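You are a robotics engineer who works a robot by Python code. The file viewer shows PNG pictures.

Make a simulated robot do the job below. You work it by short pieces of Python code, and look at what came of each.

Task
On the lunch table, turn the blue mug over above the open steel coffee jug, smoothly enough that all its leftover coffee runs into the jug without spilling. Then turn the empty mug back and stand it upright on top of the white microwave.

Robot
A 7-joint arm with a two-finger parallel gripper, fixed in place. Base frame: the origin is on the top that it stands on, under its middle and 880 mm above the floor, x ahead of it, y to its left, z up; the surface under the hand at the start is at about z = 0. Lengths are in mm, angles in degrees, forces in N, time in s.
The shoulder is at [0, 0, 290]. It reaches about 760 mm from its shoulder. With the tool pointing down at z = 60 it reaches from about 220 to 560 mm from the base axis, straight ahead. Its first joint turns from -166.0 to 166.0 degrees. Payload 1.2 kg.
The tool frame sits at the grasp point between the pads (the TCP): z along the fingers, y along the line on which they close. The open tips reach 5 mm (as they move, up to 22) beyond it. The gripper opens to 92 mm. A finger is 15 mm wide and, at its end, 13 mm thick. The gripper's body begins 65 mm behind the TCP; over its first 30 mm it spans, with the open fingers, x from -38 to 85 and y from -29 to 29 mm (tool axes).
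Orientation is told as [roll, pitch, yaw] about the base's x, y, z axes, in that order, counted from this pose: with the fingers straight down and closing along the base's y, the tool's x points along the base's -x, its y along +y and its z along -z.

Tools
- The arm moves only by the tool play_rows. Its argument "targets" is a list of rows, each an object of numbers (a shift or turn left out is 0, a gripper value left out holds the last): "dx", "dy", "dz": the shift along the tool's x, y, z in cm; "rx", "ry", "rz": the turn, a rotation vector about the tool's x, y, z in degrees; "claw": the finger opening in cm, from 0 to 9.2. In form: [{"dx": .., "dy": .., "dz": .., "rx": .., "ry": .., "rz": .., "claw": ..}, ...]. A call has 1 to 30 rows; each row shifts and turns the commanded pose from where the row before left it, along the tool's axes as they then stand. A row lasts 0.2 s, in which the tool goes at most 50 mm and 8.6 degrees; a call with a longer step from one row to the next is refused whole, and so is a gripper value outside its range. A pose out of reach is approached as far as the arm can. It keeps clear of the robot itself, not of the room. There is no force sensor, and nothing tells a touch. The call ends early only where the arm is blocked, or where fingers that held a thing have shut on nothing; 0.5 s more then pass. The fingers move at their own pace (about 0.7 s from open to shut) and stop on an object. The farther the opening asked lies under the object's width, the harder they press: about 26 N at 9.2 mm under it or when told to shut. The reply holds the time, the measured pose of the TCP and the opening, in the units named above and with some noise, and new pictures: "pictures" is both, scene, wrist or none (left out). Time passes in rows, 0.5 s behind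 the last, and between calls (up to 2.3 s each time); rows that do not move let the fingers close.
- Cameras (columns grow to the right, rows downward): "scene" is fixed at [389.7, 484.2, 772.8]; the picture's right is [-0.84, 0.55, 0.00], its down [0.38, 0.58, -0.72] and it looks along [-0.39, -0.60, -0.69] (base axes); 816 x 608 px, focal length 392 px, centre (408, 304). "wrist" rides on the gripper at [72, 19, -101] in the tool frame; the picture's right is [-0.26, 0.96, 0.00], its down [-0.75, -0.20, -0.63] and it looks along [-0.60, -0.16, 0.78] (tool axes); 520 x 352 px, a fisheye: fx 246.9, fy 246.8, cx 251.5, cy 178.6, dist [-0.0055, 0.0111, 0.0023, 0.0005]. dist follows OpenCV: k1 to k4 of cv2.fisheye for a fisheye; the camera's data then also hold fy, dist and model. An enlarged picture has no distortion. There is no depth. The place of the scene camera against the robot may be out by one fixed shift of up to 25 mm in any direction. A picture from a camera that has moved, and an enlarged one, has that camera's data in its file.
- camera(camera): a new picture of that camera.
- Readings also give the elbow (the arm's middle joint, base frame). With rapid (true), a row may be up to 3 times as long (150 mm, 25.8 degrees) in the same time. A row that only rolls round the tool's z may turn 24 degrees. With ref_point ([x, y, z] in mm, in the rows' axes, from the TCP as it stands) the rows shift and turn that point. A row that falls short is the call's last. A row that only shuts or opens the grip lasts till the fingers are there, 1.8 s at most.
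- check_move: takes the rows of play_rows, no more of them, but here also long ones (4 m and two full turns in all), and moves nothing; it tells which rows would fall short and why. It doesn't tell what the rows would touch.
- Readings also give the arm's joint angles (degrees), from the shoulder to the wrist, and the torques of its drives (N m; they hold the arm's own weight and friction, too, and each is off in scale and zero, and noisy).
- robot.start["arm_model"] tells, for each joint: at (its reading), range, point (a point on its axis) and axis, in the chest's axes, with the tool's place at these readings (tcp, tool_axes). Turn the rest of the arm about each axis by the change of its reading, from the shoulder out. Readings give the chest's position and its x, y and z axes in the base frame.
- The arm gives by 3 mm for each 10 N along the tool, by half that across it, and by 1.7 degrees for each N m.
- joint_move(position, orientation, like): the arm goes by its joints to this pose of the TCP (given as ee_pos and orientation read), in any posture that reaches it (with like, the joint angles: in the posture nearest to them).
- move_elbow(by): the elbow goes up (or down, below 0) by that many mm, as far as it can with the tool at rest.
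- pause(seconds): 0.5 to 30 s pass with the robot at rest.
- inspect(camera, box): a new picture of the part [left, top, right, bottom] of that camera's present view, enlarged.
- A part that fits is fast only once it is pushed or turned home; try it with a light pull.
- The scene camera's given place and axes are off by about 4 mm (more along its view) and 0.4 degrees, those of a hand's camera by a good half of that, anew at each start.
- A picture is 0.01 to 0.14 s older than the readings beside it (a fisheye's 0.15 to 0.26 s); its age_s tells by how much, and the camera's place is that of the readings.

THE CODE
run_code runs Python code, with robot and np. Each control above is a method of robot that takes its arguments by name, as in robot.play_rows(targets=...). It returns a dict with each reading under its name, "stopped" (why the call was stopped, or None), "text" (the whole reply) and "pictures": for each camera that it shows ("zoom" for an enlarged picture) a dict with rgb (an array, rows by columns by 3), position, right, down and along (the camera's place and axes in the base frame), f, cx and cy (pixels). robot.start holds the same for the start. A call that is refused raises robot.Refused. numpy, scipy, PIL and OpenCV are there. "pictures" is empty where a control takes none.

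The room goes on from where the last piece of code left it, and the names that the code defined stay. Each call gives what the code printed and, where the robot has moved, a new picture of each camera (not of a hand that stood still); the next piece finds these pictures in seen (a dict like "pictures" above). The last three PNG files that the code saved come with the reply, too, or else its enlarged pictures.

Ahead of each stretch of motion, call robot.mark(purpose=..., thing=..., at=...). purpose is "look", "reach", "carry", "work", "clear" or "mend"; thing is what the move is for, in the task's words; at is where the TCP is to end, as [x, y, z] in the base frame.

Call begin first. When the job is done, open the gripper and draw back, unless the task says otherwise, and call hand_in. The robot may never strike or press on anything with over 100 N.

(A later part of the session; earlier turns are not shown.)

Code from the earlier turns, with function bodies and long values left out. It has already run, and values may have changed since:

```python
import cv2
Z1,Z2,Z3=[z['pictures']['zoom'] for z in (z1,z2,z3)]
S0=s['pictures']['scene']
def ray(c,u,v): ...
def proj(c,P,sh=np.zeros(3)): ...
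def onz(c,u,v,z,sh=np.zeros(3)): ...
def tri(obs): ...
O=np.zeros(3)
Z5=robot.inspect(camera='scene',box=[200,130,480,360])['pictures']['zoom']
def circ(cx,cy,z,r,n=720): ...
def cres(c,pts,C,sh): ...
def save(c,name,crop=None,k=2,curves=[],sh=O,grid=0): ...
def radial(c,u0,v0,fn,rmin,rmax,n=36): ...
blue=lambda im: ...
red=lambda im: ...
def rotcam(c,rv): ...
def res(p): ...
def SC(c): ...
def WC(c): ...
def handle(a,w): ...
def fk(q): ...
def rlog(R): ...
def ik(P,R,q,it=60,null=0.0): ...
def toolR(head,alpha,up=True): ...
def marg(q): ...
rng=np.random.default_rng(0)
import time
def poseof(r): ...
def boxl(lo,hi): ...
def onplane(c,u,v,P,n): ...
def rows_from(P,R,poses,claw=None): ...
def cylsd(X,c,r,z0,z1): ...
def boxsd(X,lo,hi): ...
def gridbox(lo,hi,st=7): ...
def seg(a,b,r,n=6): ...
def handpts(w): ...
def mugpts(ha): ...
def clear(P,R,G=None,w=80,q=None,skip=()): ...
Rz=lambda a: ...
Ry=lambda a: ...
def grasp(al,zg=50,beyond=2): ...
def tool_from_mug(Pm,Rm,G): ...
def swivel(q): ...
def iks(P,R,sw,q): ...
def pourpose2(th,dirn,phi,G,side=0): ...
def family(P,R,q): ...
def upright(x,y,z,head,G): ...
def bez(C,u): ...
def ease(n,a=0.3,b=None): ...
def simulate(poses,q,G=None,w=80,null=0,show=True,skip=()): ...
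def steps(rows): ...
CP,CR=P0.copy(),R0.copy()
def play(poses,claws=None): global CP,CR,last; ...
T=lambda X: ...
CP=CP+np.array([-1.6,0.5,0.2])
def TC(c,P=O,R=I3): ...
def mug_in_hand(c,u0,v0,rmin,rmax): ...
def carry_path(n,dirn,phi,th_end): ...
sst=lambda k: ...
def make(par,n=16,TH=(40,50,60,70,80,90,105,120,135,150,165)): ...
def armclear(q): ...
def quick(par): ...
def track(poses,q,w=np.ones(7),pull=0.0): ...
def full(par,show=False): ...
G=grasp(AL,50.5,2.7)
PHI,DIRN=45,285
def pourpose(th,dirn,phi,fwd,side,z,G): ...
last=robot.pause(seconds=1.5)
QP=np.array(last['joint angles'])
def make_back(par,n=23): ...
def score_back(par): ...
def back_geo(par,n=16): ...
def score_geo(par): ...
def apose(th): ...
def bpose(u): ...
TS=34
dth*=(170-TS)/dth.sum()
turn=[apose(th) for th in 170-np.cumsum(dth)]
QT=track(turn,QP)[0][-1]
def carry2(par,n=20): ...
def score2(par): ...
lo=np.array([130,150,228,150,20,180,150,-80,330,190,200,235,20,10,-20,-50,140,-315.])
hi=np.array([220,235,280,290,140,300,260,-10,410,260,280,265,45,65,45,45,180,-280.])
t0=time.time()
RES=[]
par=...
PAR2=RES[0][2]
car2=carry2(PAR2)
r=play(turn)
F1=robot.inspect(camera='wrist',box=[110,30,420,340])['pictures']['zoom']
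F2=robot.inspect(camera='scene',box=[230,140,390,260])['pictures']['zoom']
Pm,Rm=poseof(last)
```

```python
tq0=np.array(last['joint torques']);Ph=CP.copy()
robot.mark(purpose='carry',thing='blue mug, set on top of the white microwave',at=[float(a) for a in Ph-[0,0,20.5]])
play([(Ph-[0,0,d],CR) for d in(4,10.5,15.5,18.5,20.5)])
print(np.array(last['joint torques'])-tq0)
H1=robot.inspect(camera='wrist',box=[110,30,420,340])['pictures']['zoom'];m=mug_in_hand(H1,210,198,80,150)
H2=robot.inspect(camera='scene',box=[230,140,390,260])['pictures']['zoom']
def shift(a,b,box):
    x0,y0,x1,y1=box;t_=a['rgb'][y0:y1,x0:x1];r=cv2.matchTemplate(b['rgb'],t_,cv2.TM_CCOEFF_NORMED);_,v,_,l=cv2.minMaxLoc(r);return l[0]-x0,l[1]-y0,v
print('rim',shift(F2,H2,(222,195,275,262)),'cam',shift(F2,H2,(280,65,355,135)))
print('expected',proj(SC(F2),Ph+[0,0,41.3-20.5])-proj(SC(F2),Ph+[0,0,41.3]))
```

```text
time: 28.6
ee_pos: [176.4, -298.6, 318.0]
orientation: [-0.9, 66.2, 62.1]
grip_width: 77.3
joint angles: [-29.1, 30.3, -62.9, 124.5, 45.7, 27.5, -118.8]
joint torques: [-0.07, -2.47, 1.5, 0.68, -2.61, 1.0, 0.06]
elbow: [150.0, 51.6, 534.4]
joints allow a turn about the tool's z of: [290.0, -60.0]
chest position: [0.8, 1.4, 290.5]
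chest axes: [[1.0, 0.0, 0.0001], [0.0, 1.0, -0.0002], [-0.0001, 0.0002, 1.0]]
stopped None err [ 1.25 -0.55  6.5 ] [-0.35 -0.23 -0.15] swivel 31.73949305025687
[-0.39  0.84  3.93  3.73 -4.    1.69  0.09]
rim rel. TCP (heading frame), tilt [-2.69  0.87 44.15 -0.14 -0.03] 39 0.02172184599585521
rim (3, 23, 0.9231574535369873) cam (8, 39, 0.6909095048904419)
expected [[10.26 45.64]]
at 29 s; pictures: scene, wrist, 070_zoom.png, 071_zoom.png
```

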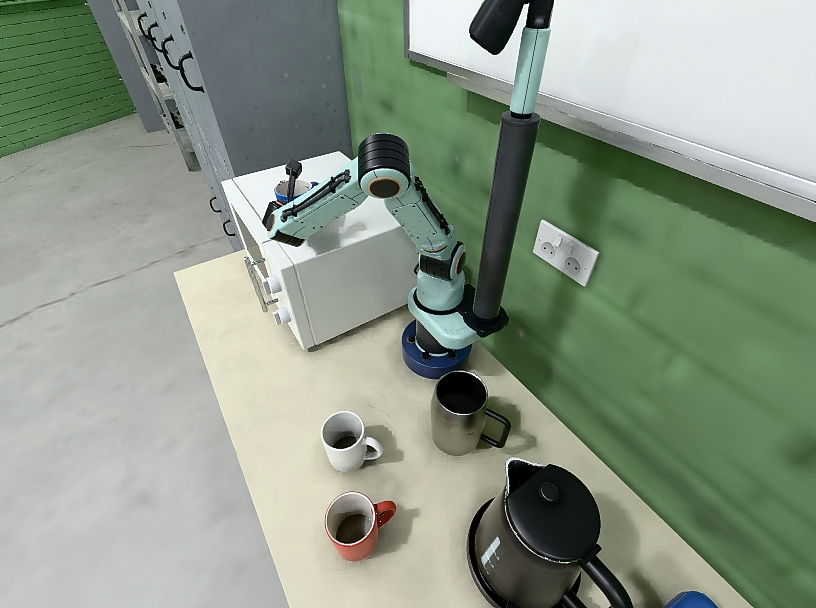

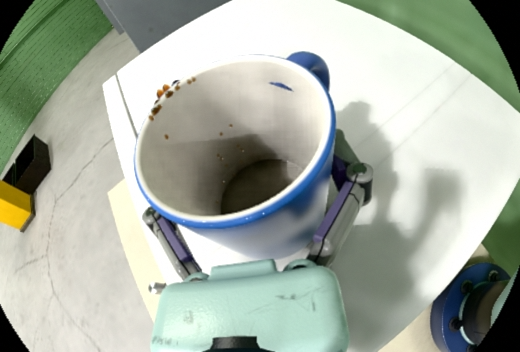

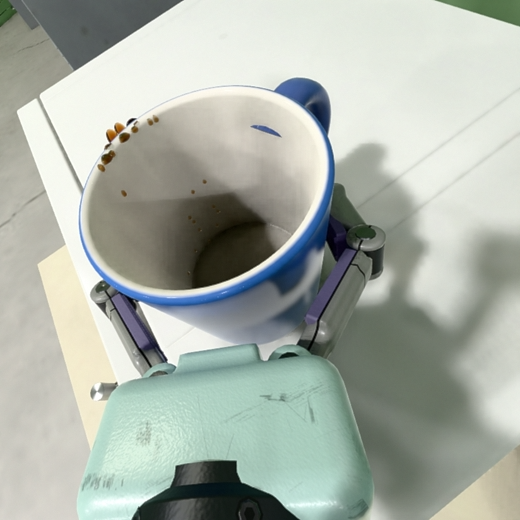

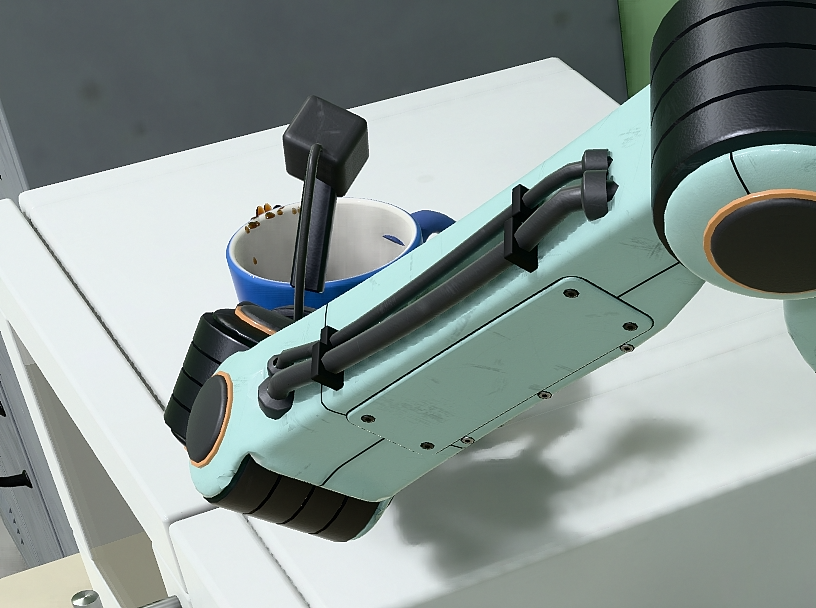

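```python
he=np.radians(PAR2[11]);bk=-np.array([np.cos(he),np.sin(he),0]);Ps=CP+[0,0,5]
ret=[(Ps,CR),(Ps,CR)]+[(bez([Ps,Ps+bk*55+[0,0,25],Ps+bk*90+[0,0,85]],u),CR) for u in ease(7,0.35)]
simulate(ret,last['joint angles'],w=92,show=False)
robot.mark(purpose='clear',thing='blue mug',at=[float(a) for a in ret[-1][0]])
play(ret,{1:9.2})
K1=robot.inspect(camera='wrist',box=[150,20,370,240])['pictures']['zoom']
K2=robot.inspect(camera='scene',box=[230,140,390,260])['pictures']['zoom']
K3=robot.inspect(camera='scene',box=[300,320,560,510])['pictures']['zoom']
```

```text
arm-mast:32@8 fing-mw:44@0 body-mw:46@0 arm-mw:93@0 cam-mw:114@0 fing-bracket:184@6 body-bracket:191@2 arm-jug:219@8
time: 31.2
ee_pos: [217.1, -216.9, 401.3]
orientation: [0.3, 65.7, 63.3]
grip_width: 91.4
joint angles: [-51.0, 29.6, -73.5, 109.8, 64.5, 48.2, -139.9]
joint torques: [-0.51, -2.45, -2.6, -2.97, 0.71, -0.42, -0.02]
elbow: [115.6, 99.0, 540.7]
joints allow a turn about the tool's z of: [310.0, -40.0]
chest position: [0.8, 1.4, 290.5]
chest axes: [[1.0, 0.0, 0.0], [0.0, 1.0, 0.0], [0.0, 0.0, 1.0]]
stopped None err [ 1.2  0.9 -0.2] [ 0.32 -0.03 -0.05] swivel 37.103638224042435
at 31 s; pictures: scene, wrist, 075_zoom.png, 076_zoom.png, 077_zoom.png
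```

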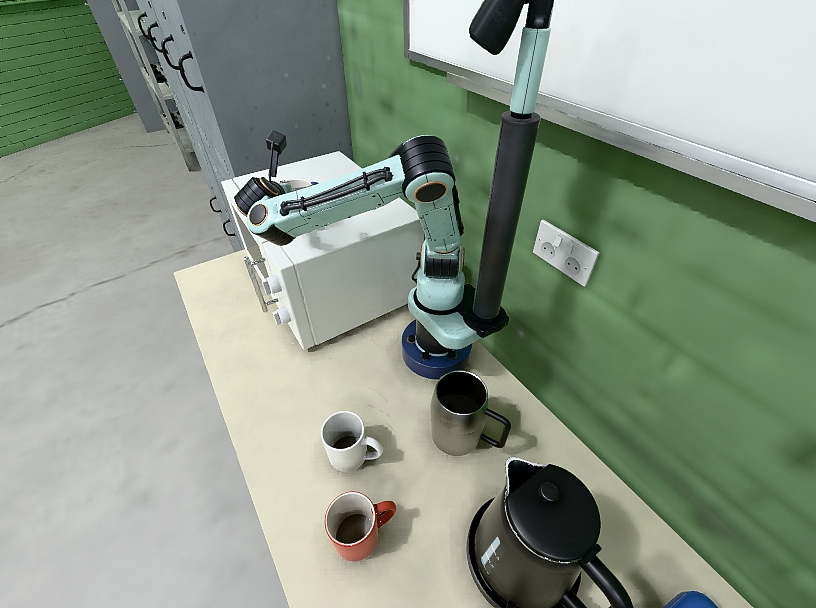

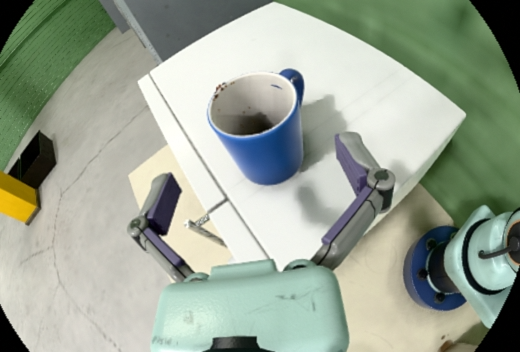

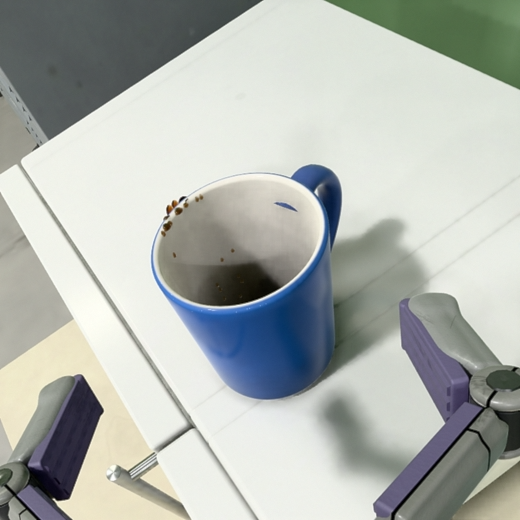

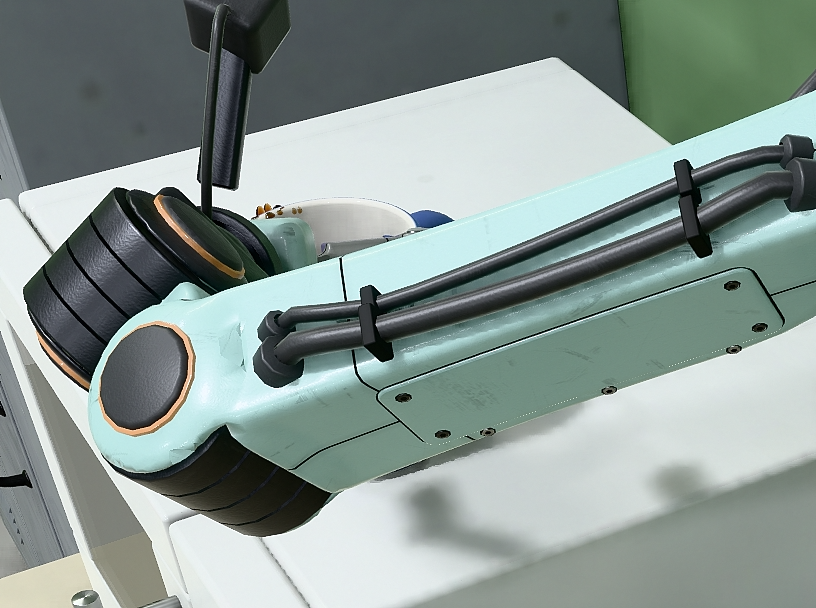

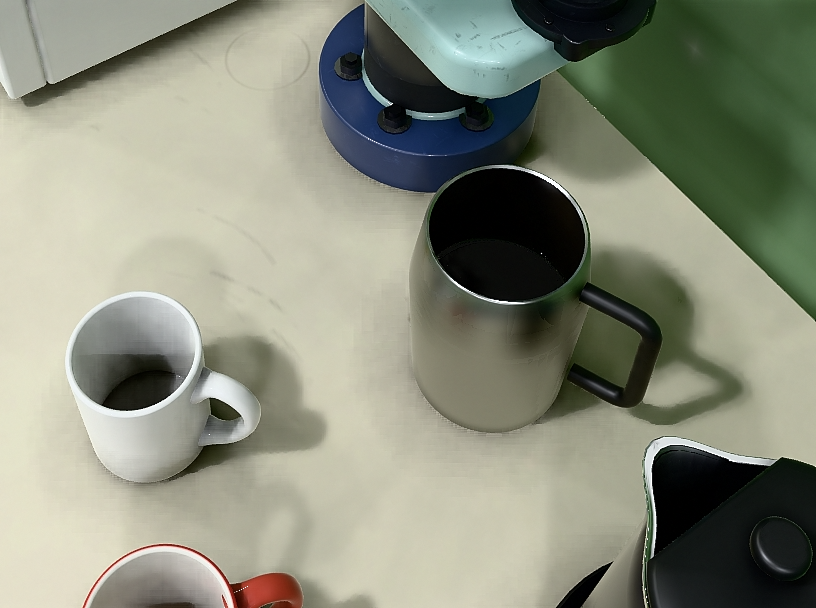

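```python
L1=robot.inspect(camera='wrist',box=[400,290,480,352])['pictures']['zoom']
SN=robot.camera(camera='scene')['pictures']['scene']
for nm,bx in dict(jug=(430,372,512,455),white=(320,410,385,472),red=(322,490,398,562),kettle=(470,455,605,600),knobs=(245,258,295,328)).items():print(nm,shift(S0,SN,bx))
```

```text
jug (0, 0, 0.9988856315612793)
white (0, 0, 0.9992656707763672)
red (0, 0, 0.9998190999031067)
kettle (0, 0, 0.9994392395019531)
knobs (0, 0, 0.9951246976852417)
at 31 s; pictures: 079_zoom.png
```

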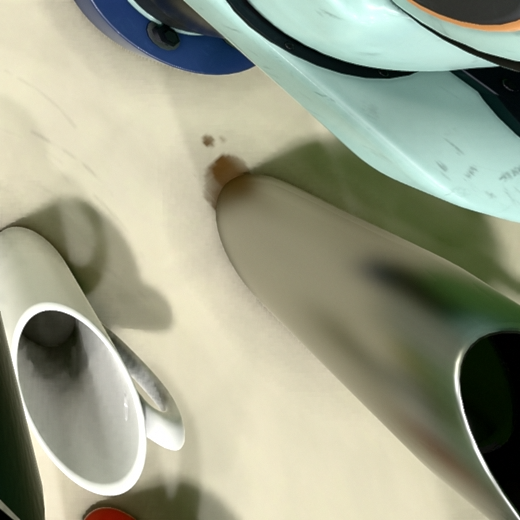

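Request:
hand_in()

```text
Handed in.
```

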